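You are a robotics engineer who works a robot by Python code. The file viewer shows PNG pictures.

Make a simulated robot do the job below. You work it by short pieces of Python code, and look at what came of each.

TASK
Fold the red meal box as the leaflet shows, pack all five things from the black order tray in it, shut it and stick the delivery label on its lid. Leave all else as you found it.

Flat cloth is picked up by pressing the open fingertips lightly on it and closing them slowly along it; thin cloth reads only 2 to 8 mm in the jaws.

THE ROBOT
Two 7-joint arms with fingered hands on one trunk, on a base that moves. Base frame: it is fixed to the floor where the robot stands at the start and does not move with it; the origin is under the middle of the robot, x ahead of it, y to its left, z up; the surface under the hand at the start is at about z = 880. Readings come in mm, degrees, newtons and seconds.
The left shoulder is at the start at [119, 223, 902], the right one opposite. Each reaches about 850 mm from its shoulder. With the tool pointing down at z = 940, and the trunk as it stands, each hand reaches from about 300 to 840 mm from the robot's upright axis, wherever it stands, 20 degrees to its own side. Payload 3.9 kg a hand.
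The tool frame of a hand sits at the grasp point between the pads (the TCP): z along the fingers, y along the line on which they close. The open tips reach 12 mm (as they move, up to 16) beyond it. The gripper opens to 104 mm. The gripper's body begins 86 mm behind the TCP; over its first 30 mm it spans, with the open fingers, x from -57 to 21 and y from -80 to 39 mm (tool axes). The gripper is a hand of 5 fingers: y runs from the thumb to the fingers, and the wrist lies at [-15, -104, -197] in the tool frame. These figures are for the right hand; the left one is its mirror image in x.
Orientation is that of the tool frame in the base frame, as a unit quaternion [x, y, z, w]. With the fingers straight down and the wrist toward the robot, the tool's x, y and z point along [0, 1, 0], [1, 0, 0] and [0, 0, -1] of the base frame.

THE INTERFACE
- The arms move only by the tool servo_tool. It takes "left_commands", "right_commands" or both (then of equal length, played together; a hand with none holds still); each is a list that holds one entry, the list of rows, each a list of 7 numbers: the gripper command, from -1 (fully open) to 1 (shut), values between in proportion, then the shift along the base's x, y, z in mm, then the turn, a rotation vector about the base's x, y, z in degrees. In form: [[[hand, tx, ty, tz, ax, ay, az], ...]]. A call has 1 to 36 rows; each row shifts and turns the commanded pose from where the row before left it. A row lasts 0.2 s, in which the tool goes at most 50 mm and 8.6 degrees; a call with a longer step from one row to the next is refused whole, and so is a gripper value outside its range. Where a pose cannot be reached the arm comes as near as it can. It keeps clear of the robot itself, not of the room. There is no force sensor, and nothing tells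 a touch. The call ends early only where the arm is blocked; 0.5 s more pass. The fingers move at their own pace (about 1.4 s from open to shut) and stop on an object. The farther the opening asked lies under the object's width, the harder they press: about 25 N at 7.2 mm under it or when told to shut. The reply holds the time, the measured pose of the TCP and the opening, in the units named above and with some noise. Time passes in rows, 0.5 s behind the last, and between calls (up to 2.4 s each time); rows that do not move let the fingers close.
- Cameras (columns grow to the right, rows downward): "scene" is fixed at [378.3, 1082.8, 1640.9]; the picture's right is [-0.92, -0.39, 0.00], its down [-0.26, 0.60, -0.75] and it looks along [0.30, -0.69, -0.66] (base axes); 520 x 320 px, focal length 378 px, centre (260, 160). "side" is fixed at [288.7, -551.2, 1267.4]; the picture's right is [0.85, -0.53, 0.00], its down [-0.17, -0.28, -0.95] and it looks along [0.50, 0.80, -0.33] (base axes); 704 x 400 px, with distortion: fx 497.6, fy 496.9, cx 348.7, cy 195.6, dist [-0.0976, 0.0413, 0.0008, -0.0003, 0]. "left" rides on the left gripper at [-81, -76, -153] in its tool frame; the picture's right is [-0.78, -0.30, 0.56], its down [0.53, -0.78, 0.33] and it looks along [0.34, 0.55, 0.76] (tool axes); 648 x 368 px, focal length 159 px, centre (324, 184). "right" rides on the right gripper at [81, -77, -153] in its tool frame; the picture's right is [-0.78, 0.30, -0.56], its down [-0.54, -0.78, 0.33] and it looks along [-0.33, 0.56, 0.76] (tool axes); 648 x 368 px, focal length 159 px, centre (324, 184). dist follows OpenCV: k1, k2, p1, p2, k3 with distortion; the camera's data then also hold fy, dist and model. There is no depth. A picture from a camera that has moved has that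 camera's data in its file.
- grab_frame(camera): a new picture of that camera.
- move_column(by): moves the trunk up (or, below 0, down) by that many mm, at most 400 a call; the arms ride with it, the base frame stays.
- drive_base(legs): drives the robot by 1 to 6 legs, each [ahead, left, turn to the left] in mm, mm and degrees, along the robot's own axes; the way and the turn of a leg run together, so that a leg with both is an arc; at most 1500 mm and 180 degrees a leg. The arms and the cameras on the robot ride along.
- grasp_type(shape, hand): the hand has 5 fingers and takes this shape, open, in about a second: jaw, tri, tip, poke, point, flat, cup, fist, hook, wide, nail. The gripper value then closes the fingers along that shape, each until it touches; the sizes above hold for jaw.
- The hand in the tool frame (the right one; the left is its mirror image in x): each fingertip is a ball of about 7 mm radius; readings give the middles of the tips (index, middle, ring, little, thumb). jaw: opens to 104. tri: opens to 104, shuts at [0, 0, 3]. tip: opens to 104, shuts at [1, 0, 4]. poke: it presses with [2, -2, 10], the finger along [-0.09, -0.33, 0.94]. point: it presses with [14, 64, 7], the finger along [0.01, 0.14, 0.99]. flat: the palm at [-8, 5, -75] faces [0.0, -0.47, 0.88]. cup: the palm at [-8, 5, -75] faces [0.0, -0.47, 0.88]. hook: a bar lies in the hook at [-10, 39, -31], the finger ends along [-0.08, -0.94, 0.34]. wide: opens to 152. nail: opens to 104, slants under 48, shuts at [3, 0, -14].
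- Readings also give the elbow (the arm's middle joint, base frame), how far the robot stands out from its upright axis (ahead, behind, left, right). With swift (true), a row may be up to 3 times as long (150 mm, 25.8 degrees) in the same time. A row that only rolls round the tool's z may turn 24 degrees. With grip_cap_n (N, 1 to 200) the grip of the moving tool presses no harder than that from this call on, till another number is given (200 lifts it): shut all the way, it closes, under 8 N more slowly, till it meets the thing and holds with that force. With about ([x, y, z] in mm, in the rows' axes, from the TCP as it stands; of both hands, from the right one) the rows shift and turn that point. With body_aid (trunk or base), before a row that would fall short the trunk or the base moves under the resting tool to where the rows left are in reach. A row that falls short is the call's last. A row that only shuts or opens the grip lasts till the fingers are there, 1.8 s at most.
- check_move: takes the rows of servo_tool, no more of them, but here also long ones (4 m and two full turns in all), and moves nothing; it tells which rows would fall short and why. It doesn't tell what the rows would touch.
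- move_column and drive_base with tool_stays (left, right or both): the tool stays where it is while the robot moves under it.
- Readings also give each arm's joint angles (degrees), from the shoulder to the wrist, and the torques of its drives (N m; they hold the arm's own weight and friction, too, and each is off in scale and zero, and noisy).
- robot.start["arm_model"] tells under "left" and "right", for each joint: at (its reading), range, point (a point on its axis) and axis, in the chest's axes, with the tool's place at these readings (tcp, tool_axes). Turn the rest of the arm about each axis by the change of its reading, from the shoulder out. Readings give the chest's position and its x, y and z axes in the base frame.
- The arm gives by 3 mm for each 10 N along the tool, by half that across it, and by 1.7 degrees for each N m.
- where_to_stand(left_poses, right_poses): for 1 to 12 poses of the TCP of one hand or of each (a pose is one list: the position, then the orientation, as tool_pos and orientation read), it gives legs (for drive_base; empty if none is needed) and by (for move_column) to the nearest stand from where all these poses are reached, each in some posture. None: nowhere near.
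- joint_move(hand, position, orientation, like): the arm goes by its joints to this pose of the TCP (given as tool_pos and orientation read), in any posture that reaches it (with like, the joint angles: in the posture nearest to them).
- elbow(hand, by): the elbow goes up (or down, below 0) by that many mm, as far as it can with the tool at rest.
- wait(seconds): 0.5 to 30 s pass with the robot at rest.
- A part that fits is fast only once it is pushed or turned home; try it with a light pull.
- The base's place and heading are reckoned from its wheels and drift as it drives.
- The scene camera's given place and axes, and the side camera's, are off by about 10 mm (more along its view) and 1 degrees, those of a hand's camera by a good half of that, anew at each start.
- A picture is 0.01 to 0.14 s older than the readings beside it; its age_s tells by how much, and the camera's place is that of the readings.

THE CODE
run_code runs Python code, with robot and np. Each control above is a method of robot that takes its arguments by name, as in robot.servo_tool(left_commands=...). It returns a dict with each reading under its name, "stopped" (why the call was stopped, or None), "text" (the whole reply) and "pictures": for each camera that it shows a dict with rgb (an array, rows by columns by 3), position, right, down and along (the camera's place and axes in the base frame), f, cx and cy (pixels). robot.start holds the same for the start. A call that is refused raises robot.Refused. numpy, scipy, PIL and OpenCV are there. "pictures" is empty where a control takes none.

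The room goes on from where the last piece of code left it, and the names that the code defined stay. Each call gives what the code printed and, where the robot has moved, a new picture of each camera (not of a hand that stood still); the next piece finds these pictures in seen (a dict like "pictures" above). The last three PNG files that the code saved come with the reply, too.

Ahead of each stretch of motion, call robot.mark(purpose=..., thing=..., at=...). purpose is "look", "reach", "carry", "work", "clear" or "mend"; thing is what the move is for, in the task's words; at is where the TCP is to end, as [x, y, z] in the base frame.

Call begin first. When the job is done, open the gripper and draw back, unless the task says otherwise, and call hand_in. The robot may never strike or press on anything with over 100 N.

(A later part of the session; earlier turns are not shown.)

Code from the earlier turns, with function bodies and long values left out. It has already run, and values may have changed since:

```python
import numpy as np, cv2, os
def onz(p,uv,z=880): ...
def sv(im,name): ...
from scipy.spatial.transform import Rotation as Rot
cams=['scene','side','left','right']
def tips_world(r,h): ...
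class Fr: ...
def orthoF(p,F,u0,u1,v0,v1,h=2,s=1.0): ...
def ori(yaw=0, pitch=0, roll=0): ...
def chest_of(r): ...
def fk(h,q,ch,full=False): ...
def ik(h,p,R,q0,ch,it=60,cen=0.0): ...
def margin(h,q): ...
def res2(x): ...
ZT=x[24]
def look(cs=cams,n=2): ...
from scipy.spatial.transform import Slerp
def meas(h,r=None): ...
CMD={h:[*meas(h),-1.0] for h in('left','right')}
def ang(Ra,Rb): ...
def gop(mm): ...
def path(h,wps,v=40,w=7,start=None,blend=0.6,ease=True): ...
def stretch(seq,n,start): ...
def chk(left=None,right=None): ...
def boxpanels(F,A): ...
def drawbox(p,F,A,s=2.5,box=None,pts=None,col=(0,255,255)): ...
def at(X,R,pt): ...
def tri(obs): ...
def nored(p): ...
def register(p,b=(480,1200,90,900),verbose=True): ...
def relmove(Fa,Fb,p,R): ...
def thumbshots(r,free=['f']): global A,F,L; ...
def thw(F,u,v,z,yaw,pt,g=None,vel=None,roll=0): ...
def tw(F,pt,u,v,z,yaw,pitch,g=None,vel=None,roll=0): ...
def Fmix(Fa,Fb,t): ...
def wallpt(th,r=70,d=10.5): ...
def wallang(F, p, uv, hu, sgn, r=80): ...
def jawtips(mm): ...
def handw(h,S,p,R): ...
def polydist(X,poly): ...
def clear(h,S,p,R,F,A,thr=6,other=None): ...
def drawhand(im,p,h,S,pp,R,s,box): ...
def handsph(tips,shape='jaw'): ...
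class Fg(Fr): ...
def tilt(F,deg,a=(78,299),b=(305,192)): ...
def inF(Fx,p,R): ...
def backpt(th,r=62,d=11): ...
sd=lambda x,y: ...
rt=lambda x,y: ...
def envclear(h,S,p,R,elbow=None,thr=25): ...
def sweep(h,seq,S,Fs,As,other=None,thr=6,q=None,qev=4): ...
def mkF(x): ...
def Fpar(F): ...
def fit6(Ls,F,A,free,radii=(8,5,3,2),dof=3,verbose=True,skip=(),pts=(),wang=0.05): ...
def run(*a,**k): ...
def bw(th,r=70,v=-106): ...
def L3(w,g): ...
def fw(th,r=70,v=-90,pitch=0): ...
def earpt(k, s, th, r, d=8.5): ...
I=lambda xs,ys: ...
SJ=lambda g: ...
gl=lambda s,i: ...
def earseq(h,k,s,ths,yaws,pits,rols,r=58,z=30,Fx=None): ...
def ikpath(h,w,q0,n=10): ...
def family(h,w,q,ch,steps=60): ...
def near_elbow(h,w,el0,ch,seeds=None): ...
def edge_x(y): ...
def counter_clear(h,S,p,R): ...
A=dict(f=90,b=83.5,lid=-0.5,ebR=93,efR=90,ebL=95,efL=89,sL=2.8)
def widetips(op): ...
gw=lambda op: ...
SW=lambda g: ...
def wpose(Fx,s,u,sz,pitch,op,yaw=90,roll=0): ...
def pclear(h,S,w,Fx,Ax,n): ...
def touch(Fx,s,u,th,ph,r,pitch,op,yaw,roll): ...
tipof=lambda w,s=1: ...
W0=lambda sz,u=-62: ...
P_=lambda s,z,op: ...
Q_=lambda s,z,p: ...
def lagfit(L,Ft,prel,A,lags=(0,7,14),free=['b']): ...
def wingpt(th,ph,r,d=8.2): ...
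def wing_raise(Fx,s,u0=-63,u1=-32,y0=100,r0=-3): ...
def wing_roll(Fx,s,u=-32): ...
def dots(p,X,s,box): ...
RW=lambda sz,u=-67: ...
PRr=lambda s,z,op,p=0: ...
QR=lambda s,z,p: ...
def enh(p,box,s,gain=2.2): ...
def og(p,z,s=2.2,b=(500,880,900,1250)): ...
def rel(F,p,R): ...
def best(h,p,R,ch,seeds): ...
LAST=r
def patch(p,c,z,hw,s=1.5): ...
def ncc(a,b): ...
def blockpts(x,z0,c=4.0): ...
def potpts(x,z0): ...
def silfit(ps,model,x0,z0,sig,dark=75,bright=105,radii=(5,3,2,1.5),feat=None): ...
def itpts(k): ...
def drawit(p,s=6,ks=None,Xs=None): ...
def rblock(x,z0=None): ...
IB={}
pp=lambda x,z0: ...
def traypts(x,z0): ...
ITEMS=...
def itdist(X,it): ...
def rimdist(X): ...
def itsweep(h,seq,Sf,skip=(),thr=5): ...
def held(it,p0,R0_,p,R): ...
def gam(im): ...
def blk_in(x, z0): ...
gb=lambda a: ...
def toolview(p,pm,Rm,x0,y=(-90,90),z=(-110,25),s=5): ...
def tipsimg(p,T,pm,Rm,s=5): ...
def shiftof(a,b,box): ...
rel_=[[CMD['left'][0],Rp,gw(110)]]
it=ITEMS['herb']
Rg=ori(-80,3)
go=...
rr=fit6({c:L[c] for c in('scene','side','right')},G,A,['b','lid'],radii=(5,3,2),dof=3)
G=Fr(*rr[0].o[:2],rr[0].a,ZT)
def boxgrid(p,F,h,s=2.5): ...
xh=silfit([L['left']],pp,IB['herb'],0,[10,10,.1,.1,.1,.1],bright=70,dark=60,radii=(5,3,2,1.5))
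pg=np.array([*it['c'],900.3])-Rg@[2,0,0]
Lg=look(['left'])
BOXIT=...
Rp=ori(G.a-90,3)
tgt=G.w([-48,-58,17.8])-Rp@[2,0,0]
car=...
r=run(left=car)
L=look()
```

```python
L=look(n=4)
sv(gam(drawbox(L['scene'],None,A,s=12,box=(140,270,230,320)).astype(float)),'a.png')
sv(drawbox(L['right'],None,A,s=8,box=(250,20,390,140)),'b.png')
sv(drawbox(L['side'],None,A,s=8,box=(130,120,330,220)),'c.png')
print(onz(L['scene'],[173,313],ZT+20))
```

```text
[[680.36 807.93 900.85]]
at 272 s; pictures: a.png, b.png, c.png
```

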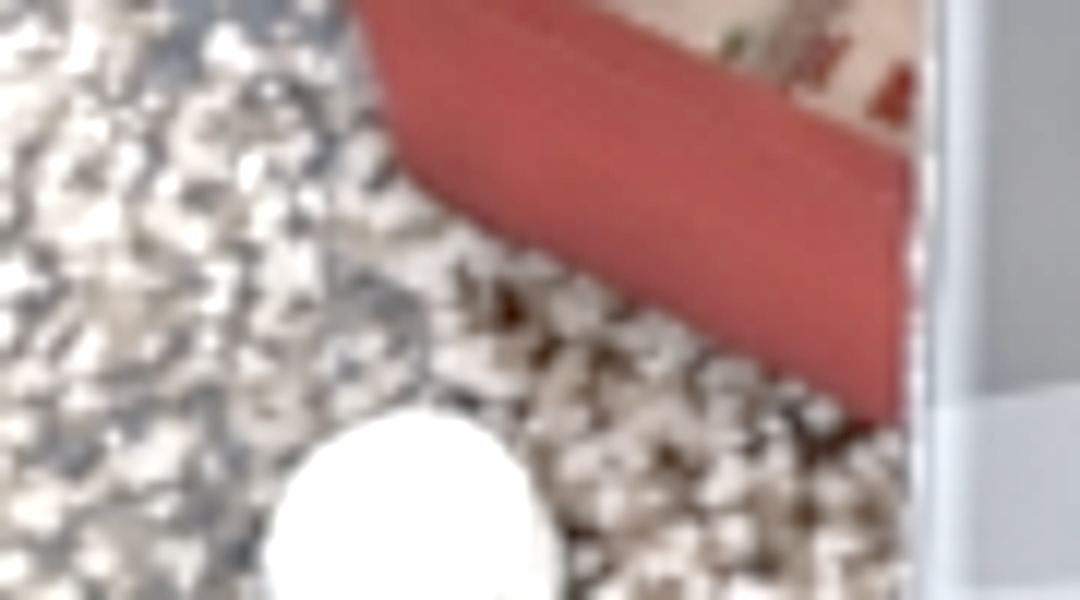

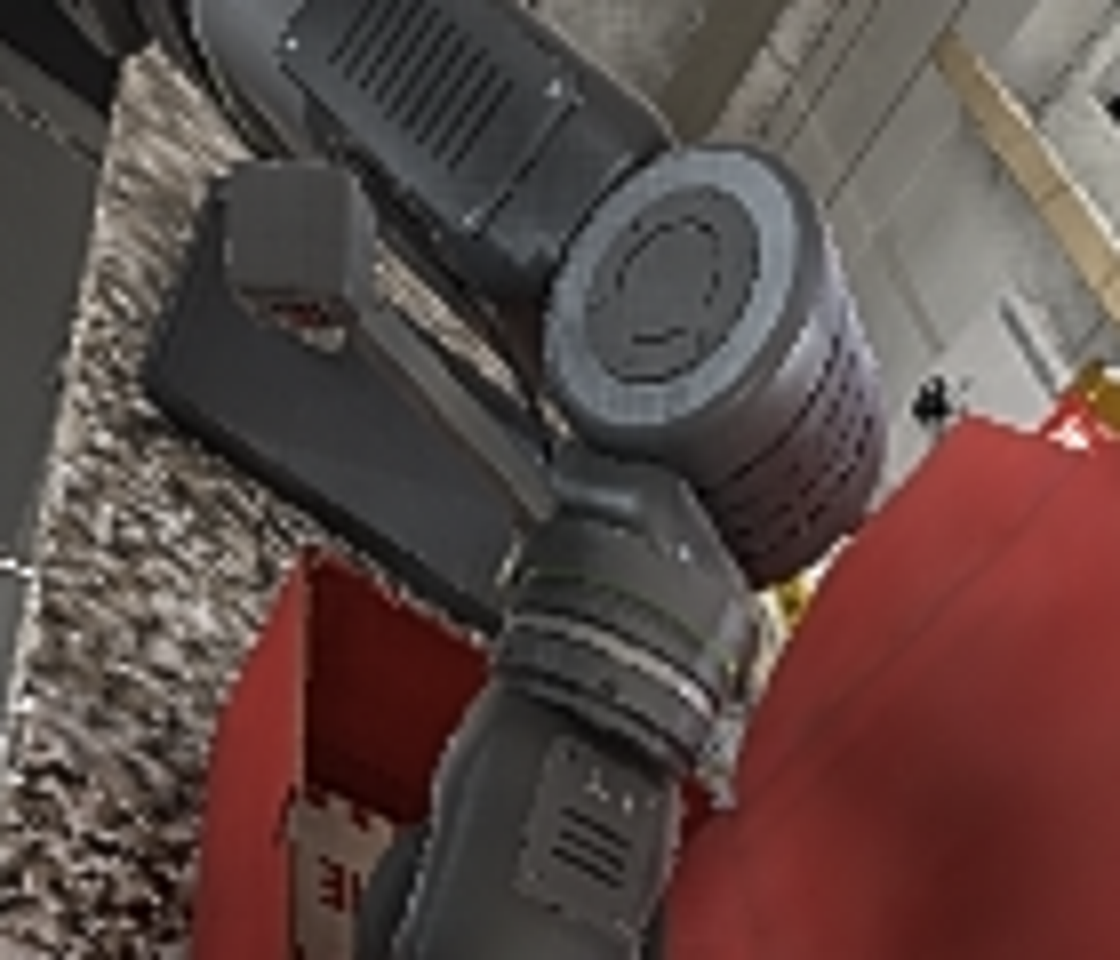

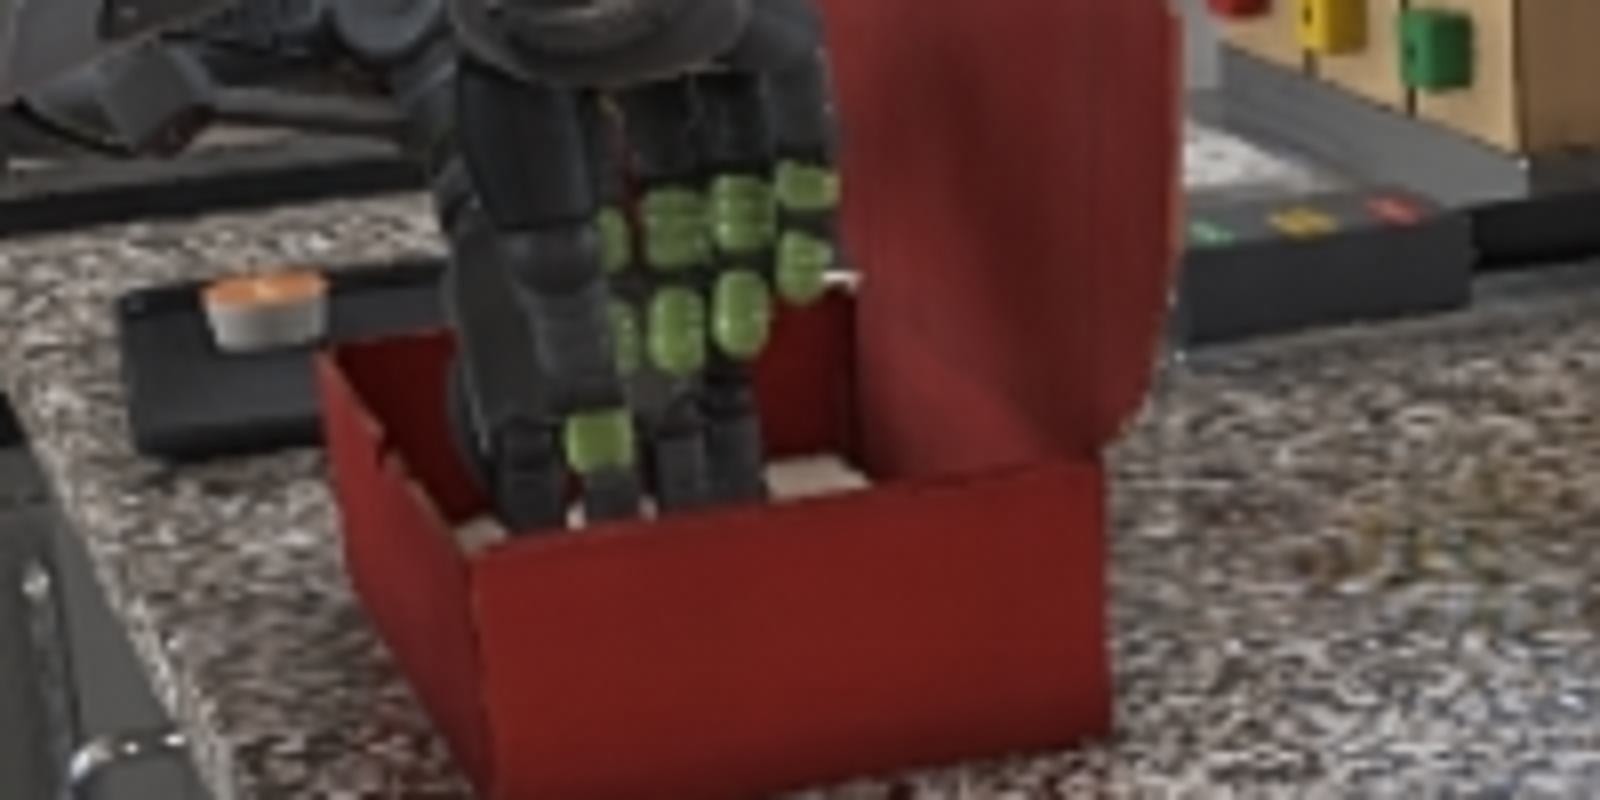

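```python
ch=chest_of(LAST); qL=np.array(LAST['left_joint angles']); qR=np.array(LAST['right_joint angles'])
invp=lambda x,z0: potpts([x[0],x[1],21.3,25.1,20.5],ZT)
wh=lambda a: cv2.erode(a.min(2),np.ones((2,2),np.uint8))
sv(drawit(L['scene'],12,Xs=[invp((680,809),0)]),'a.png')
print(G.l(np.array([680,809,900.])))
for yw in (20,35,45,60):
    for pt in (0,5):
        print(yw,pt,best('left',(680,809,896),ori(yw,pt),ch,[qL,[50,30,-60,110,10,-90,70]]))
# handover search
def frame(z,y):
    z=z/np.linalg.norm(z); y=y-z*(y@z); y/=np.linalg.norm(y); return np.c_[np.cross(y,z),y,z]
res=[]
P0=G.w([-25,-10,190])
for az in (-20,0,20):
  for el in (0,25,50):
    ax=Rot.from_euler('z',G.a+az,degrees=True).apply([0,-np.cos(np.radians(el)),np.sin(np.radians(el))])  # left tool z
    f=frame(ax,np.array([1.,0,0]))[:,1]; up=np.cross(ax,f)
    for rl in (-45,-20,0,20,45,70,90):
      for sg in (1,-1):
        yl=f*np.cos(np.radians(rl))+up*np.sin(np.radians(rl)); r2=rl+sg*90
        if abs(r2)>115: continue
        yr=f*np.cos(np.radians(r2))+up*np.sin(np.radians(r2))
        RL=frame(ax,yl); RR=frame(-ax,yr)
        a=best('left',P0,RL,ch,[np.array([50,30,-60,110,10,-90,70.]),qL]); b=best('right',P0,RR,ch,[qR])
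        if a and b: res.append((min(a[0],b[0]),az,el,rl,r2,a[1],b[1],a[2],b[2]))
res.sort(key=lambda t:-t[0])
for t in res[:25]: print(round(t[0]),*t[1:])
print(up)
```

```text
[ 45.18 191.26  19.15]
20 0 (np.float64(26.768997199972034), array([ 49.,  41., -61., 106.,  25., -88.,  75.]), array([ 399., 1031., 1065.]))
20 5 (np.float64(25.54038378548347), array([ 42.,  38., -54., 109.,  15., -89.,  73.]), array([ 382., 1022., 1036.]))
35 0 (np.float64(15.919972340652421), array([ 49.,  36., -60., 103.,  21., -99.,  87.]), array([ 413., 1007., 1056.]))
35 5 (np.float64(13.248868815952719), array([  39.,   30.,  -49.,  105.,    7., -102.,   79.]), array([ 389.,  983., 1011.]))
45 0 (np.float64(8.823033630706206), array([  48.,   31.,  -58.,  100.,   18., -106.,   92.]), array([ 418.,  987., 1044.]))
45 5 (np.float64(9.126860914930035), array([  28.,   11.,  -28.,  101.,  -18., -106.,   63.]), array([358., 887., 951.]))
60 0 (np.float64(5.235684045446362), array([  61.,   31.,  -73.,   94.,   32., -110.,  114.]), array([ 452.,  982., 1091.]))
60 5 (np.float64(10.998426429769552), array([  26.,   -8.,  -12.,   95.,  -43., -104.,   59.]), array([347., 785., 945.]))
43 0 50 0 90 [ 26.  29. -64.  94.  51.  49. 105.] [ 43.  27. -34. 101. 103. -64. -49.] [332. 976. 966.] [ 383.  248. 1018.]
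41 20 50 0 90 [ 14.  24. -52. 103.  60.  38.  90.] [ 48.  23. -35.  89. 111. -74. -49.] [277. 955. 935.] [ 409.  269. 1031.]
40 -20 50 20 110 [ 30.  18. -61.  73.  35.  72. 106.] [ 46.  29. -38. 104. 102. -64. -67.] [358. 915. 957.] [ 392.  237. 1035.]
40 -20 25 20 110 [ 42.  34. -72.  84.  31.  57. 107.] [ 24.  17. -18. 104. 108. -62. -88.] [ 388.  997. 1020.] [315. 298. 945.]
40 0 50 20 110 [ 22.  20. -56.  86.  42.  59.  94.] [ 48.  23. -35.  92. 111. -75. -70.] [320. 931. 942.] [ 408.  264. 1033.]
38 20 0 90 0 [ 19.  28. -36.  96.  -8.  47.  56.] [ 22.  24. -25. 106.  97. -45.  34.] [307. 979. 956.] [298. 262. 952.]
37 0 25 0 90 [ 31.  42. -64. 107.  56.  27.  94.] [ 26.  14. -16.  95. 114. -67. -69.] [ 337. 1040. 1016.] [328. 316. 947.]
36 0 25 20 110 [ 26.  35. -59.  99.  42.  38.  87.] [ 33.  13. -18.  87. 118. -79. -87.] [ 328. 1010.  985.] [360. 317. 966.]
35 20 50 -20 70 [ 18.  32. -57. 109.  70.  30. 102.] [ 46.  28. -37.  99. 101. -63. -24.] [296. 995. 961.] [ 392.  243. 1030.]
35 20 0 70 -20 [ 14.  28. -35. 103.   0.  33.  63.] [ 32.  34. -37. 109.  91. -43.  65.] [281. 981. 948.] [ 329.  211. 1000.]
34 20 25 20 -70 [  3.  20. -35. 110.  42.  19.  69.] [ 80.  34. -73. 102.  96. -76. 129.] [227. 936. 918.] [ 448.  215. 1180.]
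33 20 25 45 -45 [  8.  18. -38.  99.  28.  40.  64.] [ 68.  38. -63. 111.  81. -68. 113.] [253. 928. 920.] [ 422.  197. 1132.]
33 20 50 -45 45 [ -1.  11. -19. 111. 105. -29.  72.] [ 51.  36. -48. 109.  86. -51.  14.] [206. 892. 906.] [ 389.  202. 1065.]
33 -20 50 0 90 [ 34.  27. -70.  82.  41.  63. 118.] [ 42.  33. -39. 111.  93. -51. -45.] [370. 961. 983.] [ 369.  218. 1027.]
32 0 25 -20 70 [  6.  19. -20. 112.  97. -31.  51.] [ 21.  16. -17. 104. 106. -54. -47.] [246. 939. 922.] [300. 302. 937.]
31 20 50 45 -45 [ 15.   9. -47.  83.  38.  66.  71.] [ 90.  28. -81. 109.  79. -84. 126.] [286. 874. 917.] [ 469.  243. 1226.]
31 20 0 45 -45 [  8.  28. -33. 113.  14.  13.  67.] [ 45.  38. -46. 108.  93. -53.  93.] [253. 980. 940.] [ 365.  195. 1046.]
30 0 25 -45 45 [ 14.  28. -24. 113.  91. -40.  87.] [ 23.  31. -31. 114.  90. -29.  -5.] [283. 980. 948.] [296. 230. 968.]
30 20 25 90 0 [ 19.  16. -39.  80.   9.  70.  45.] [ 48.  41. -50. 114.  76. -44.  66.] [312. 910. 933.] [ 367.  183. 1061.]
29 20 25 70 -20 [ 14.  16. -39.  88.  17.  57.  55.] [ 55.  40. -54. 115.  73. -57.  91.] [284. 916. 924.] [ 390.  187. 1085.]
29 20 50 20 110 [ 13.  17. -50.  95.  49.  50.  81.] [ 53.  19. -37.  79. 117. -86. -70.] [273. 916. 921.] [ 431.  289. 1049.]
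28 -20 25 -20 70 [ 14.  12. -12.  96. 111. -58.  34.] [ 14.  22. -23. 116.  94. -31. -46.] [288. 896. 921.] [263. 272. 935.]
27 20 50 20 -70 [ 13.  17. -50.  95.  49.  50.  81.] [ 98.  23. -89.  98.  95. -88. 142.] [273. 916. 921.] [ 480.  274. 1268.]
27 0 0 20 -70 [  8.  18. -16. 112.  98. -34.   7.] [ 45.  38. -46. 117.  76. -60. 140.] [255. 932. 921.] [ 367.  195. 1047.]
27 -20 25 0 90 [ 12.   4.  -8.  91. 119. -60.   7.] [ 17.  17. -17. 109. 103. -50. -71.] [276. 854. 912.] [283. 299. 931.]
[0.   0.78 0.63]
at 272 s; pictures: a.png
```

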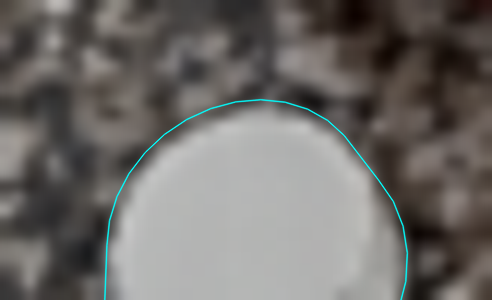

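```python
xi=silfit([L['scene']],invp,(680,809),0,[10,10],dark=135,bright=150,feat=lambda a:a.min(2),radii=(3,2,1.5)); print(G.l(np.array([*xi,ZT])))
ITEMS['herb'].update(c=xi.copy(),z0=ZT)
Rg=ori(36,2); pg=np.array([*xi,ZT+15.5])
go=path('left',[(G.w([-50,-56,62]),None,1.0,25),(G.w([-45,-35,118]),ori(G.a-75,3),0.9,32),(G.w([-15,130,135]),ori(-10,3),0.3),(pg+G.R@[-22,14,92],Rg,gw(70))],blend=0.8,w=8)
print(len(go))
q=sweep('left',go,SW,G,A,other=('right',SW(gw(44)),*CMD['right'][:2]),thr=12)
d2=path('left',[(pg+G.R@[-4,3,45],Rg,gw(66),20),(pg,Rg,gw(62),14)],start=[go[-1][0],Rg,gw(104)])
sweep('left',[[go[-1][0],Rg,gw(104)]]+d2,SW,G,A,thr=14,q=q)
```

```text
[678.3 810.6] [20] med 0.136
[ 43.37 192.77   0.  ]
20
0 [568. 567. 910.] [ 55.  24. -66.  97.  79. -65. -31.]   
4 [577. 601. 999.] [ 65.  33. -66. 111.  73. -66.  -1.]   
8 [ 596.  673. 1008.] [ 66.  44. -67. 122.  57. -69.  33.]   
12 [ 614.  744. 1015.] [ 69.  50. -70. 127.  46. -81.  61.]   
16 [ 640.  796. 1000.] [ 72.  48. -75. 121.  40. -96.  86.]   
19 [657. 826. 988.] [  74.   45.  -79.  114.   41. -103.  100.]   
0 [657. 826. 988.] [  75.   46.  -80.  114.   41. -102.  100.]   
4 [675. 813. 930.] [ 67.  41. -80. 107.  34. -98. 100.]   
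6 [678. 811. 903.]   thumb-sL:14 thumb-table:9 
7 [678. 811. 896.] [ 59.  39. -75. 104.  27. -96.  97.]  thumb-sL:13 thumb-table:2
at 272 s; pictures: none, as the robot has not moved
```

```python
Rg=ori(32,2)
go=path('left',[(G.w([-50,-56,62]),None,1.0,25),(G.w([-45,-35,118]),ori(G.a-75,3),0.9,32),(G.w([-15,130,130]),ori(-10,3),0.2),(pg+G.R@[-20,14,72],Rg,gw(100))],blend=0.8,w=8)
q=sweep('left',go,SW,G,A,thr=12,qev=99)
robot.mark(purpose='mend',thing='herb pot',at=list(map(float,pg)))
r=run(left=go)
r=robot.grasp_type(shape='tri',hand='left'); LAST=r; CMD['left'][2]=-1.0
print(r['left_fingertips'],r['left_opening'],r['left_tool_pos'])
L=look(); H7=L
xi=silfit([L['left'],L['scene']],invp,xi,0,[10,10],dark=135,bright=140,feat=lambda a:a.min(2),radii=(5,3,2,1.5)); print(G.l(np.array([*xi,ZT])))
sv(drawit(L['left'],8,Xs=[invp(xi,0)]),'a.png')
sv(drawbox(L['left'],None,A,s=4,box=(230,90,480,330),pts=tips_world(r,'left')),'b.png')
sv(gam(drawbox(L['scene'],None,A,s=6,box=(110,190,290,320),pts=tips_world(r,'left')).astype(float)),'c.png')
```

```text
0 [568. 567. 911.] [ 55.  24. -66.  97.  79. -65. -31.]   
18 [659. 826. 968.] [  68.   46.  -75.  114.   36. -100.   95.]   
t 276.0 stopped: None
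  left [659.9 824.7 969.2] err [ 0.59 -1.28  0.85] rot [ 0.1 -0.1 -0.3] wide 95.2 q [  52.   41.  -55.  115.   26. -107.   83.] elb [ 414. 1035. 1079.]
  right [ 545.3  399.3 1029.3] err [ 2.45 -0.13 -0.85] rot [-0.1  0.2 -0. ] wide 43.1 q [ 60.  74. -59. 121. 105. -52. -29.] elb [ 264.   82. 1184.]
[[-8.8, 59.6, 2.9], [9.3, 58.3, 3.8], [24.4, -7.7, -49.5], [36.7, -9.0, -54.4], [0.3, -58.6, 2.1]] 97.7 [659.8, 824.6, 969.1]
[679.9 812.5] [37, 5] med 0.376
[ 44.89 194.76   0.  ]
at 277 s; pictures: scene, left, side, a.png, b.png, c.png
```

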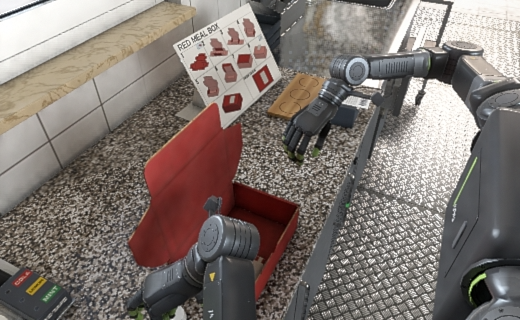

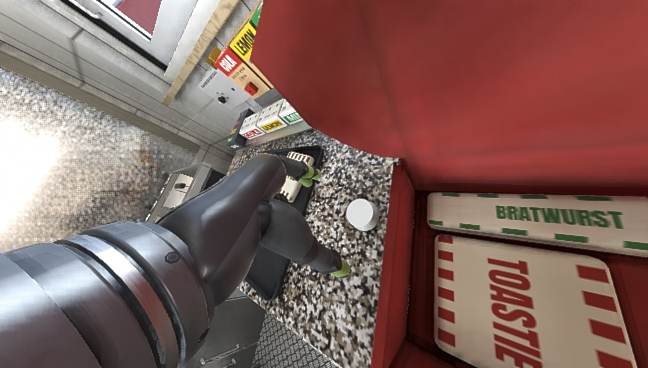

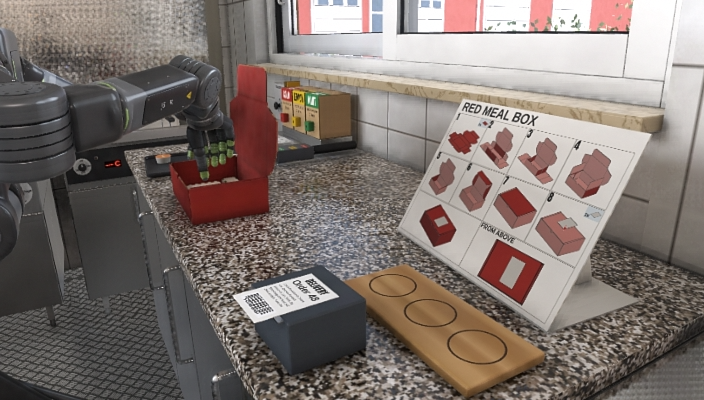

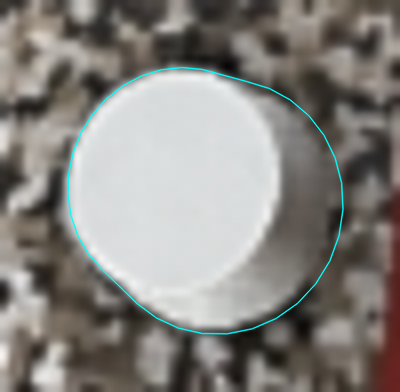

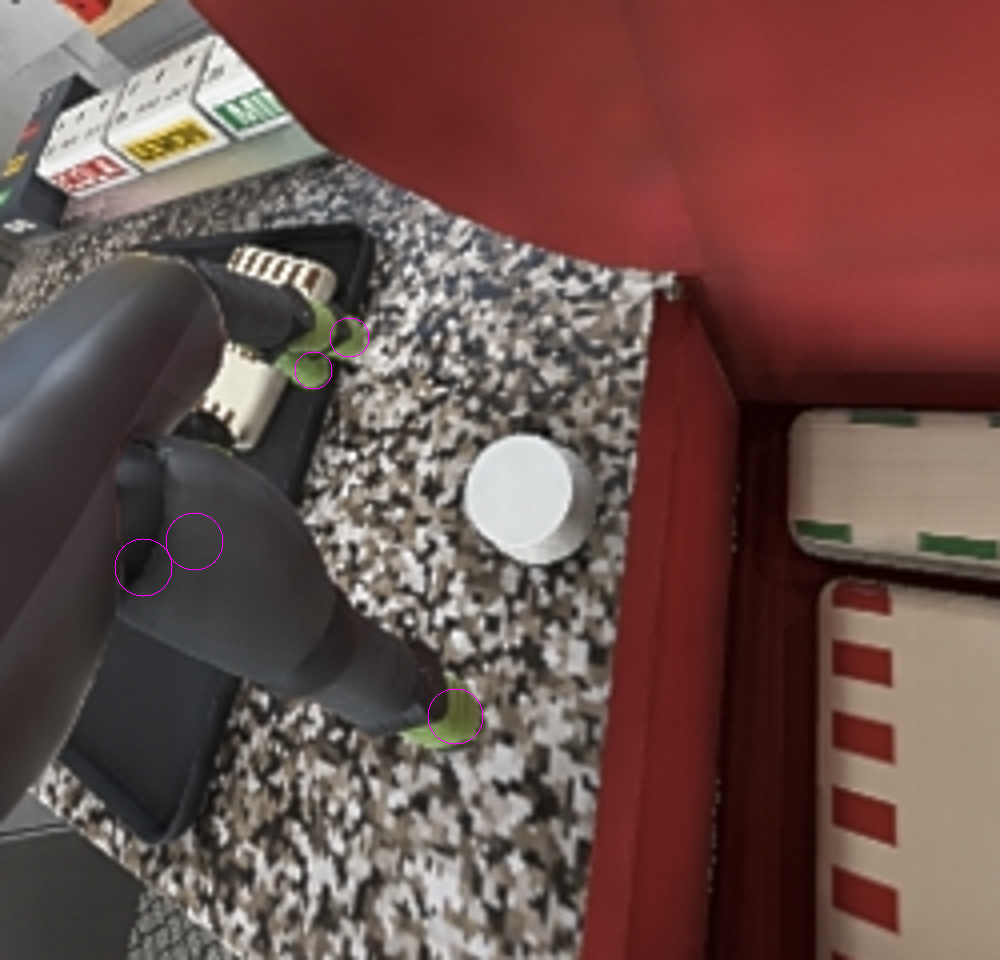

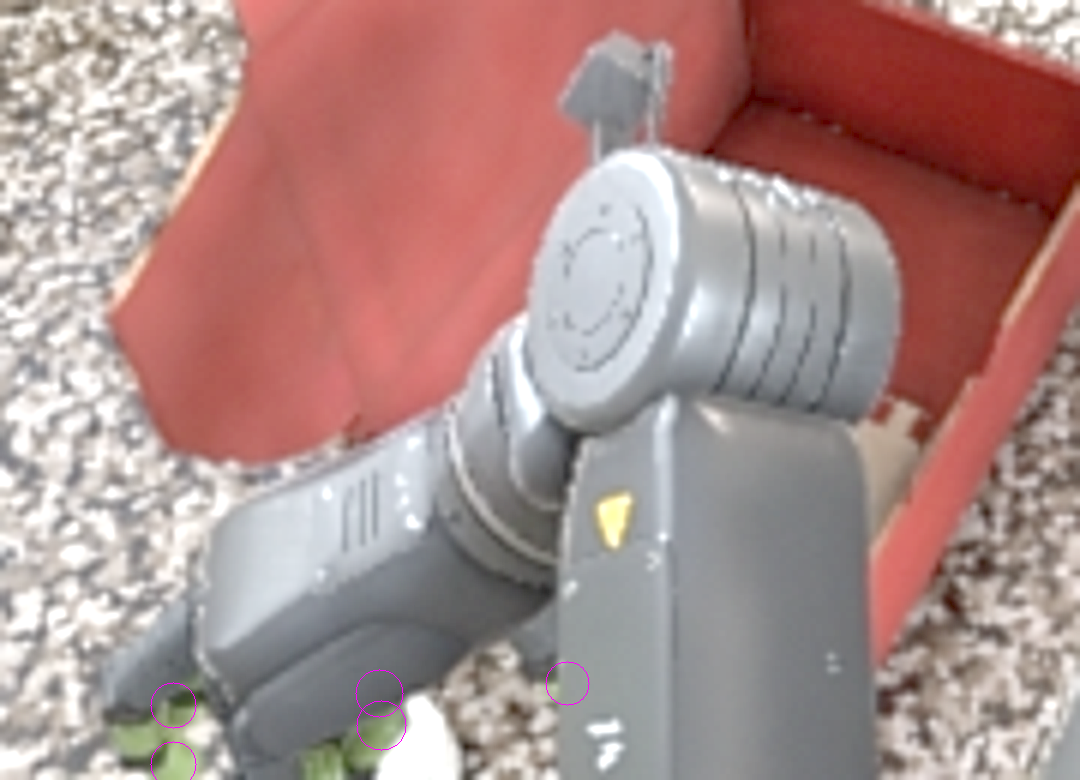

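```python
TRI_O=np.array([[8.8,59.6,2.9],[-9.3,58.3,3.8],[-24.4,-7.7,-49.5],[-36.7,-9,-54.4],[0,-58.6,2.1]]); TRI_S=TRI_O.copy(); TRI_S[:2,1]=7; TRI_S[4,1]=-8; TRI_S[:2,2]=4; TRI_S[4,2]=3
_ST={}
def ST(g):
    k=round(float(g),2)
    if k not in _ST: t=(1-k)/2; _ST[k]=handsph(TRI_O*t+TRI_S*(1-t))
    return _ST[k]
xi=np.array([679.5,812.0]); ITEMS['herb']['c']=xi
Rg=ori(32,1); pg=np.array([*xi,ZT+14.2])
ch=chest_of(LAST); qL=np.array(LAST['left_joint angles']); qR=np.array(LAST['right_joint angles'])
def follow(h,seq,q,cen=0.1):
    mg=99; j6=99; mx=0; Q=[]
    for p,R,g in seq:
        q2,e,a=ik(h,p,R,q,ch,it=10,cen=cen)
        if e>3: return None
        mx=max(mx,np.abs(q2-q).max()); q=q2; mg=min(mg,margin(h,q)); j6=min(j6,abs(q[5])); Q.append(q)
    return mg,j6,mx,q
qg=ik('left',pg,Rg,qL,ch,cen=0.05)[0]; print(qg.round())
res=[]
for P0l in ([-30,-10,165],[-30,20,190],[-40,-40,190]):
 P0=G.w(P0l)
 for az in (-15,0,15):
  for el in (0,20,40):
    ax=Rot.from_euler('z',G.a+az,degrees=True).apply([0,-np.cos(np.radians(el)),np.sin(np.radians(el))])
    f=frame(ax,np.array([1.,0,0]))[:,1]; up=np.cross(ax,f)
    for rl in (-65,-50,-35):
        yl=f*np.cos(np.radians(rl))+up*np.sin(np.radians(rl)); r2=rl+90; yr=f*np.cos(np.radians(r2))+up*np.sin(np.radians(r2))
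        RL=frame(ax,yl); RR=frame(-ax,yr)
        sl=path('left',[(pg+[-20,10,70],Rg,1),(P0,RL,1)],start=[pg,Rg,1],w=12,v=70)
        sr=path('right',[(P0+ax*50,RR,1),(P0+ax*10,RR,1),(G.w([-48,-62,100]),ori(G.a+90,2),1),(G.w([-48,-62,18]),None,1)],w=12,v=70)
        a=follow('left',sl[5:],qg); b=follow('right',sr,qR)
        if a and b:
            qa=a[3]; el_=fk('left',qa,ch,True)[2][3]
            res.append((min(a[0],b[0],a[1],b[1]),P0l,az,el,rl,np.round(a[:3]),np.round(b[:3]),qa.round(),el_.round()))
res.sort(key=lambda t:-t[0])
for t in res[:24]: print(round(t[0]),*t[1:])
```

```text
[ 48.  37. -60. 105.  20. -97.  85.]
24 [-30, -10, 165] 15 40 -50 [26. 30. 36.] [24. 35.  9.] [  2.  20. -22. 112.  98. -30.  83.] [224. 941. 919.]
24 [-30, -10, 165] 0 0 -50 [24. 59. 38.] [24. 37. 13.] [ 25.  34. -30. 120.  68. -59. 113.] [ 332. 1008.  986.]
24 [-30, 20, 190] 15 40 -50 [26. 32. 39.] [24. 35. 11.] [  2.  24. -18. 116.  98. -32.  88.] [226. 963. 928.]
24 [-30, -10, 165] 0 20 -35 [24. 32. 35.] [24. 35. 14.] [ 11.  30. -27. 113.  89. -32.  76.] [270. 991. 949.]
24 [-30, -10, 165] 15 40 -65 [27. 39. 41.] [24. 36. 16.] [  6.  22. -22. 110. 101. -39.  96.] [245. 955. 928.]
24 [-40, -40, 190] 15 40 -65 [25. 35. 41.] [24. 37. 16.] [  8.  22. -27. 115.  91. -35. 107.] [256. 951. 928.]
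24 [-30, 20, 190] 0 20 -35 [24. 35. 38.] [24. 31. 14.] [ 11.  33. -22. 116.  92. -35.  78.] [ 269. 1010.  960.]
24 [-30, 20, 190] 15 40 -65 [26. 40. 43.] [24. 39. 18.] [  7.  27. -19. 114. 103. -40. 100.] [248. 979. 938.]
23 [-30, -10, 165] 15 20 -65 [23. 50. 38.] [25. 31.  9.] [ 12.  27. -22. 121.  70. -50. 126.] [273. 979. 944.]
23 [-30, -10, 165] 0 40 -35 [25. 35. 38.] [23. 26. 10.] [  2.  12. -16. 104. 112. -41.  48.] [225. 899. 909.]
23 [-40, -40, 190] 15 40 -50 [23. 26. 36.] [24. 37.  9.] [  4.  19. -27. 117.  84. -26.  97.] [234. 936. 919.]
23 [-40, -40, 190] 0 40 -35 [24. 31. 37.] [23. 27. 10.] [  4.  13. -22. 109. 107. -33.  54.] [232. 903. 910.]
23 [-30, 20, 190] 0 0 -50 [23. 59. 41.] [24. 34. 14.] [ 27.  39. -27. 121.  75. -59. 113.] [ 333. 1035. 1007.]
23 [-30, 20, 190] 0 40 -35 [25. 37. 41.] [23. 24. 10.] [  3.  15. -13. 108. 112. -42.  54.] [228. 919. 914.]
23 [-30, -10, 165] -15 0 -35 [29. 54. 43.] [23. 27. 17.] [ 29.  35. -32. 109.  89. -54.  78.] [ 344. 1012.  996.]
23 [-40, -40, 190] -15 0 -35 [27. 54. 42.] [23. 28. 17.] [ 32.  32. -34. 114.  82. -54.  87.] [359. 998. 996.]
23 [-30, 20, 190] -15 0 -35 [29. 56. 47.] [23. 24. 17.] [ 30.  39. -28. 111.  94. -56.  78.] [ 342. 1032. 1011.]
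23 [-30, -10, 165] -15 0 -50 [26. 63. 45.] [23. 23. 17.] [ 34.  35. -35. 108.  89. -63.  93.] [ 366. 1012. 1011.]
22 [-40, -40, 190] -15 0 -50 [23. 63. 45.] [22. 23. 16.] [ 37.  33. -37. 112.  85. -63. 101.] [ 382.  998. 1014.]
22 [-30, -10, 165] 0 40 -50 [30. 45. 43.] [22. 23. 19.] [  6.  17. -18. 104. 109. -45.  67.] [247. 925. 918.]
22 [-30, -10, 165] 0 0 -35 [22. 49. 34.] [24. 39. 14.] [ 20.  34. -29. 121.  64. -49. 100.] [ 309. 1008.  974.]
22 [-30, 20, 190] 15 40 -35 [22. 22. 33.] [25. 41. 10.] [ -1.  20. -19. 116. 101. -23.  70.] [208. 947. 920.]
22 [-40, -40, 190] 0 20 -35 [22. 33. 34.] [24. 36. 14.] [ 13.  27. -29. 118.  75. -33.  90.] [280. 976. 945.]
21 [-30, 20, 190] 0 40 -50 [30. 46. 45.] [21. 28. 20.] [  7.  20. -14. 107. 110. -47.  72.] [249. 946. 925.]
at 277 s; pictures: none, as the robot has not moved
```

```python
d2=path('left',[(pg+G.R@[-3,2,40],Rg,gop(68),18),(pg,Rg,gop(62),12)])
sweep('left',d2,ST,G,A,thr=10,qev=99)
robot.mark(purpose='mend',thing='herb pot',at=list(map(float,pg)))
r=run(left=d2+[[pg,Rg,1.0]],grip_cap_n=6); print(r['left_fingertips'])
Lg=look(['left'])
sv(drawbox(Lg['left'],None,A,s=7,box=(270,150,390,280),pts=tips_world(r,'left')),'a.png')
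```

```text
0 [663. 823. 961.] [  55.   41.  -59.  113.   27. -105.   85.]   
5 [679. 812. 901.]   thumb-table:7 
6 [680. 812. 895.] [ 53.  39. -67. 105.  24. -95.  89.]  thumb-table:2 
t 280.9 stopped: None
  left [679.3 813.2 894.9] err [-0.2   1.2  -0.15] rot [-0.1 -0.2 -0.3] tri 38.5 q [ 47.  37. -59. 105.  19. -98.  84.] elb [ 409. 1017. 1048.]
  right [ 545.2  399.2 1029.2] err [ 2.35 -0.23 -0.95] rot [-0.1  0.2 -0. ] wide 43.1 q [ 60.  74. -59. 121. 105. -52. -29.] elb [ 264.   82. 1184.]
[[-8.9, 25.4, 4.5], [7.4, 24.1, 3.8], [25.2, -6.3, -59.9], [35.3, -8.2, -64.7], [-0.7, -29.2, 3.0]]
at 281 s; pictures: scene, left, side, a.png
```

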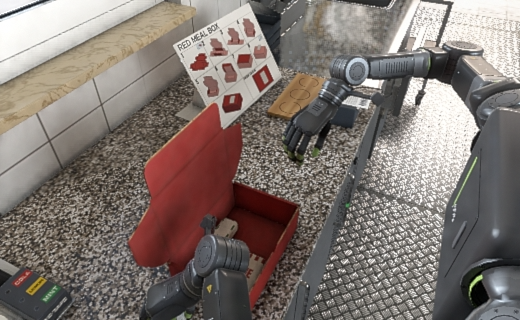

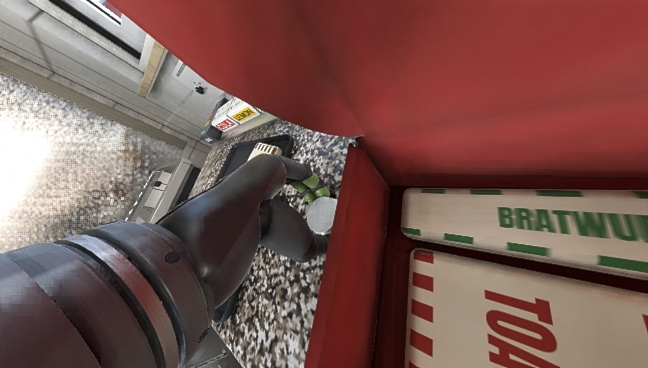

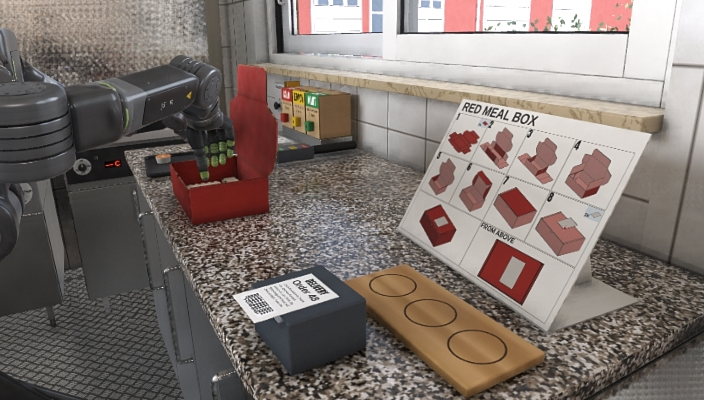

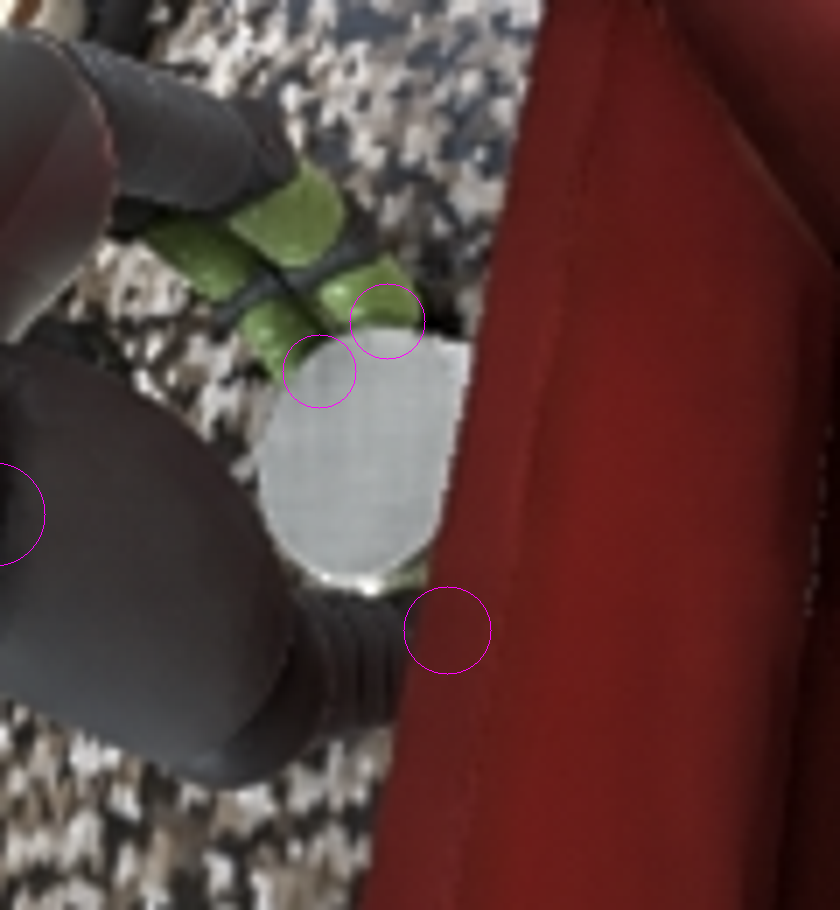

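```python
r=run(left=path('left',[(pg+[-2,2,15],Rg,1.0,6)])); print(r['left_fingertips'])
La=look(['left'])
r=robot.grasp_type(shape='tri',hand='right'); LAST=r; CMD['right'][2]=-1.0
print(r['left_fingertips'],r['right_fingertips'])
Lb=look(['left'])
sv(np.concatenate([drawbox(p['left'],None,A,s=5,box=(270,150,390,280)) for p in (Lg,La,Lb)],1),'a.png')
```

```text
t 282.1 stopped: None
  left [677.  813.9 909.6] err [-0.5  -0.1  -0.45] rot [-0.1 -0.2 -0.3] tri 38.4 q [  48.   37.  -58.  107.   20. -100.   83.] elb [ 411. 1016. 1055.]
  right [ 545.3  399.2 1029.2] err [ 2.45 -0.23 -0.95] rot [-0.1  0.2 -0. ] wide 43.1 q [ 60.  74. -59. 121. 105. -52. -29.] elb [ 264.   82. 1184.]
[[-8.9, 25.4, 4.5], [7.4, 24.1, 3.8], [25.3, -3.8, -65.1], [37.8, -5.2, -69.6], [-0.7, -29.2, 3.0]]
[[-8.9, 25.4, 4.5], [7.4, 24.1, 3.8], [25.2, -3.9, -66.2], [37.8, -5.2, -69.6], [-0.7, -29.2, 3.0]] [[8.7, 55.9, 3.6], [-7.8, 57.8, 4.2], [-25.1, -8.0, -52.0], [-37.5, -7.8, -57.2], [-0.4, -58.3, 1.8]]
at 283 s; pictures: scene, right, left, side, a.png
```

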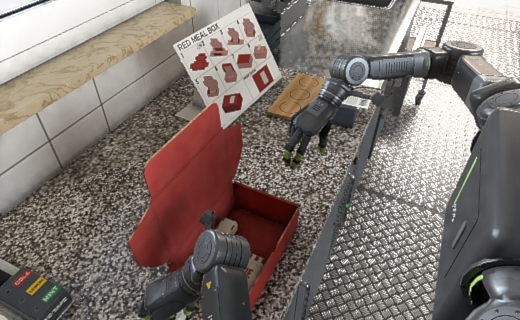

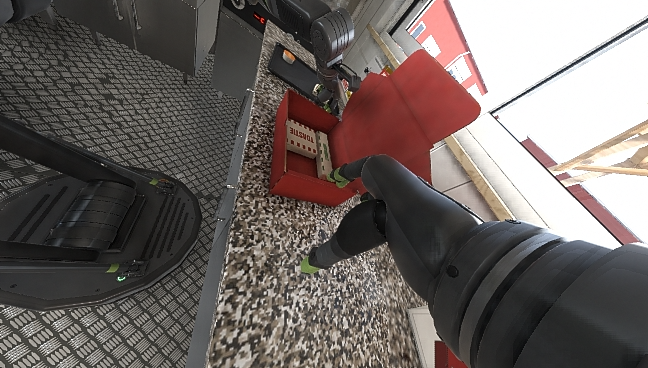

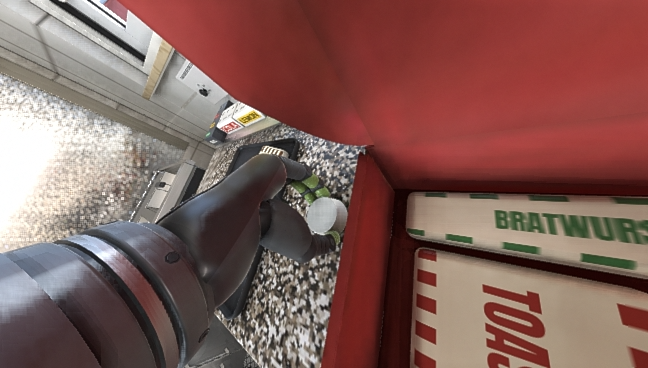

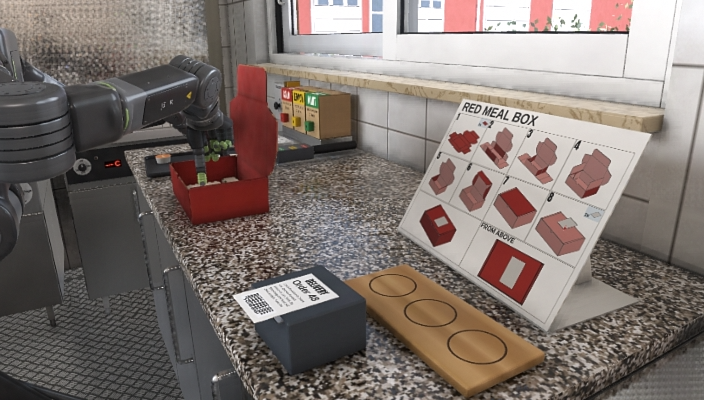

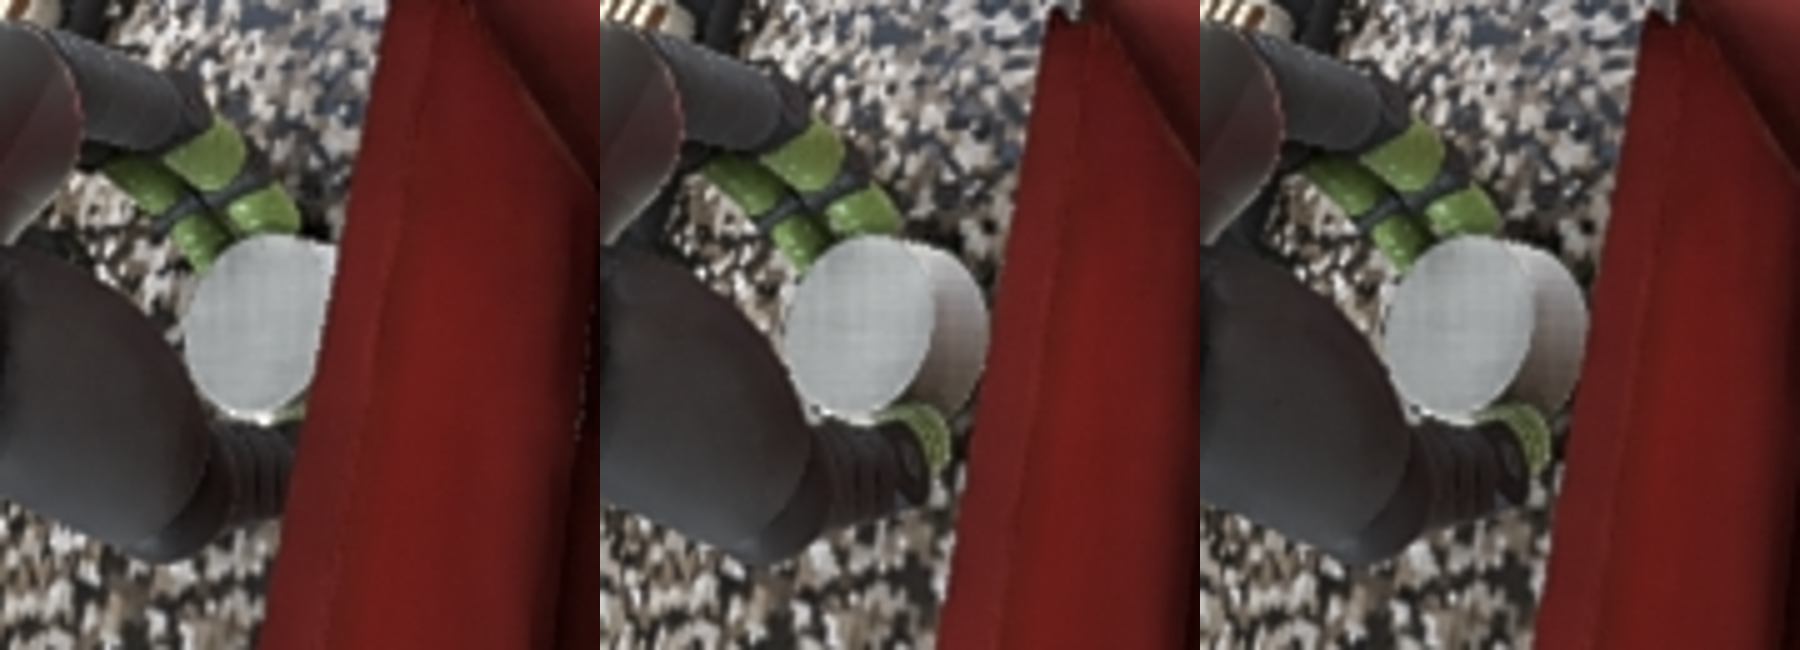

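```python
P0=G.w([-28,-5,168]); el=10; rl=-45
ax=Rot.from_euler('z',G.a,degrees=True).apply([0,-np.cos(np.radians(el)),np.sin(np.radians(el))])
f=frame(ax,np.array([1.,0,0]))[:,1]; up=np.cross(ax,f)
RL=frame(ax,f*np.cos(np.radians(rl))+up*np.sin(np.radians(rl))); RR=frame(-ax,f*np.cos(np.radians(rl+90))+up*np.sin(np.radians(rl+90)))
slr=Slerp([0,1],Rot.from_matrix([Rg,RL])); print(ang(Rg,RL),ang(CMD['right'][1],RR))
sl=path('left',[(pg+G.R@[-22,4,60],slr(0.03).as_matrix(),1.0,22),(G.w([-12,165,118]),slr(0.2).as_matrix(),1.0,28),(G.w([-26,70,140]),slr(0.55).as_matrix(),1.0,30),(P0,RL,1.0,30)],w=6,blend=0.9)
sr=path('right',[(P0+ax*62,RR,gop(70))],v=30,w=6)
sr=stretch(sr,len(sl),CMD['right'])
print(len(sl))
q=sweep('left',sl,ST(gop(42)),G,A,thr=14,other=lambda i:('right',ST(sr[i][2]),sr[i][0],sr[i][1]),qev=3)
qr=sweep('right',sr,ST,G,A,thr=14)
pR=P0+RL@[-0.5,-1.5,8.7]
s2=path('right',[(pR,RR,gop(66))],v=14,start=sr[-1])
sweep('right',s2+[[pR,RR,gop(42)]],ST,G,A,thr=14,other=('left',ST(gop(42)),P0,RL),q=qr)
chk(left=sl,right=sr)
```

```text
100.90107300755687 74.76307796342405
20
0 [673. 815. 920.] [  50.   38.  -58.  108.   23. -100.   84.]   
3 [643. 805. 973.] [ 58.  46. -61. 117.  40. -99.  94.]   
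6 [ 617.  767. 1004.] [ 63.  52. -63. 122.  56. -88. 105.]   
9 [ 607.  720. 1014.] [ 59.  54. -59. 123.  62. -74. 111.]   
12 [ 599.  681. 1025.] [ 49.  53. -52. 123.  66. -62. 113.]   
15 [ 597.  652. 1036.] [ 36.  49. -42. 121.  71. -50. 110.]   
18 [ 594.  623. 1047.] [ 24.  41. -35. 118.  77. -41. 104.]   
19 [ 593.  618. 1049.] [ 22.  39. -34. 117.  78. -40. 102.]   
0 [ 544.  404. 1031.] [ 56.  73. -55. 121. 105. -52. -29.]   
4 [ 554.  436. 1037.] [ 37.  67. -38. 118. 110. -49. -29.]   
8 [ 564.  470. 1043.] [ 21.  52. -19. 115. 108. -52. -27.]   
12 [ 574.  504. 1050.] [ 13.  34.  -9. 113. 105. -54. -25.]   
16 [ 584.  538. 1056.] [  9.  20.  -6. 110. 105. -52. -26.]   
19 [ 589.  557. 1060.] [  6.  13.  -6. 108. 108. -49. -29.]   
0 [ 590.  564. 1059.] [  7.  13.  -7. 108. 107. -48. -29.]   
2 [ 591.  590. 1055.]   HANDS mid/idx:28 
3 [ 592.  603. 1053.]   HANDS mid/idx:23 
4 [ 592.  610. 1052.] [  8.  11. -14. 107. 105. -42. -31.]  HANDS mid/idx:22 
5 [ 592.  610. 1052.] [  8.  11. -14. 107. 105. -42. -31.]  HANDS mid/idx:13 
20 rows: every row is in reach
left fingertips at the last pose, as now bent (base frame): [[618.0, 610.0, 1039.0], [606.0, 609.0, 1027.0], [578.0, 681.0, 1023.0], [569.0, 685.0, 1014.0], [573.0, 620.0, 1069.0]]
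right fingertips at the last pose, as now bent (base frame): [[624.0, 567.0, 1104.0], [638.0, 565.0, 1094.0], [599.0, 502.0, 1046.0], [607.0, 495.0, 1038.0], [549.0, 555.0, 1018.0]]
at 283 s; pictures: scene, side
```

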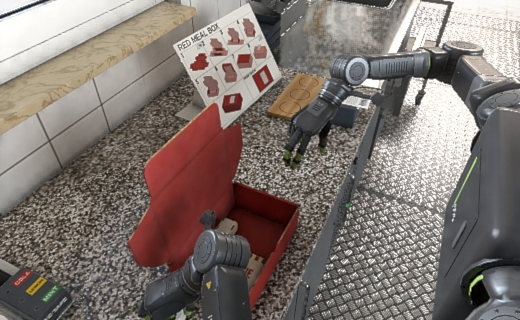

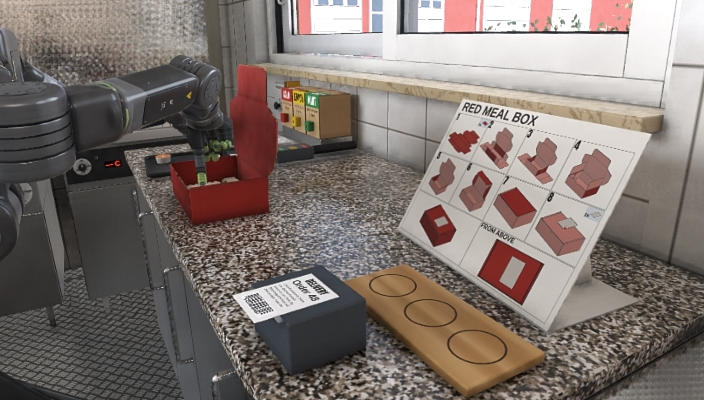

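```python
robot.mark(purpose='mend',thing='herb pot, to be turned upright',at=list(map(float,P0)))
r=run(left=sl,right=sr); print(r['left_fingertips'],r['right_fingertips'])
L=look(); H8=L
pm,Rm=meas('left')
def potin(x,z0,pm=None,Rm=None,inv=True):
    X=potpts([0,0,25.1,21.3,20.6],-10.3)*([1,1,1] if inv else [1,1,-1])
    X=X@Rot.from_rotvec(np.radians([x[3],x[4],0])).as_matrix().T+x[:3]
    return X@Rm.T+pm
x0=np.array([-0.5,-1.5,3.9,0,0])
sv(np.concatenate([cv2.resize(drawit(L[c],8,Xs=[potin(x0,0,P0,RL)]),(500,500)) for c in cams],1),'a.png')
sv(drawbox(L['right'],None,A,s=5,box=(250,130,420,300),pts=tips_world(r,'right')),'b.png')
sv(drawbox(L['left'],None,A,s=5,box=(250,130,420,300),pts=tips_world(r,'right')),'c.png')
```

```text
t 288.1 stopped: None
  left [ 593.9  618.3 1048.3] err [ 0.43  0.05 -0.55] rot [-0.3 -0.2  0.3] tri 38.5 q [ 14.  22. -17. 117.  71. -58.  96.] elb [285. 956. 936.]
  right [ 590.5  558.2 1060. ] err [1.24 0.87 0.38] rot [-0.1 -0.   0.2] tri 71.2 q [ 13.  34. -26. 108. 140. -30. -49.] elb [250. 219. 963.]
[[-8.9, 25.4, 4.5], [7.4, 24.1, 3.8], [25.2, -3.9, -66.2], [36.9, -4.8, -71.8], [-0.7, -29.2, 3.0]] [[8.9, 41.9, 4.0], [-9.0, 42.2, 4.1], [-24.8, -7.3, -55.4], [-36.2, -9.1, -60.9], [0.0, -43.2, 3.0]]
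at 288 s; pictures: scene, right, left, side, a.png, b.png, c.png
```

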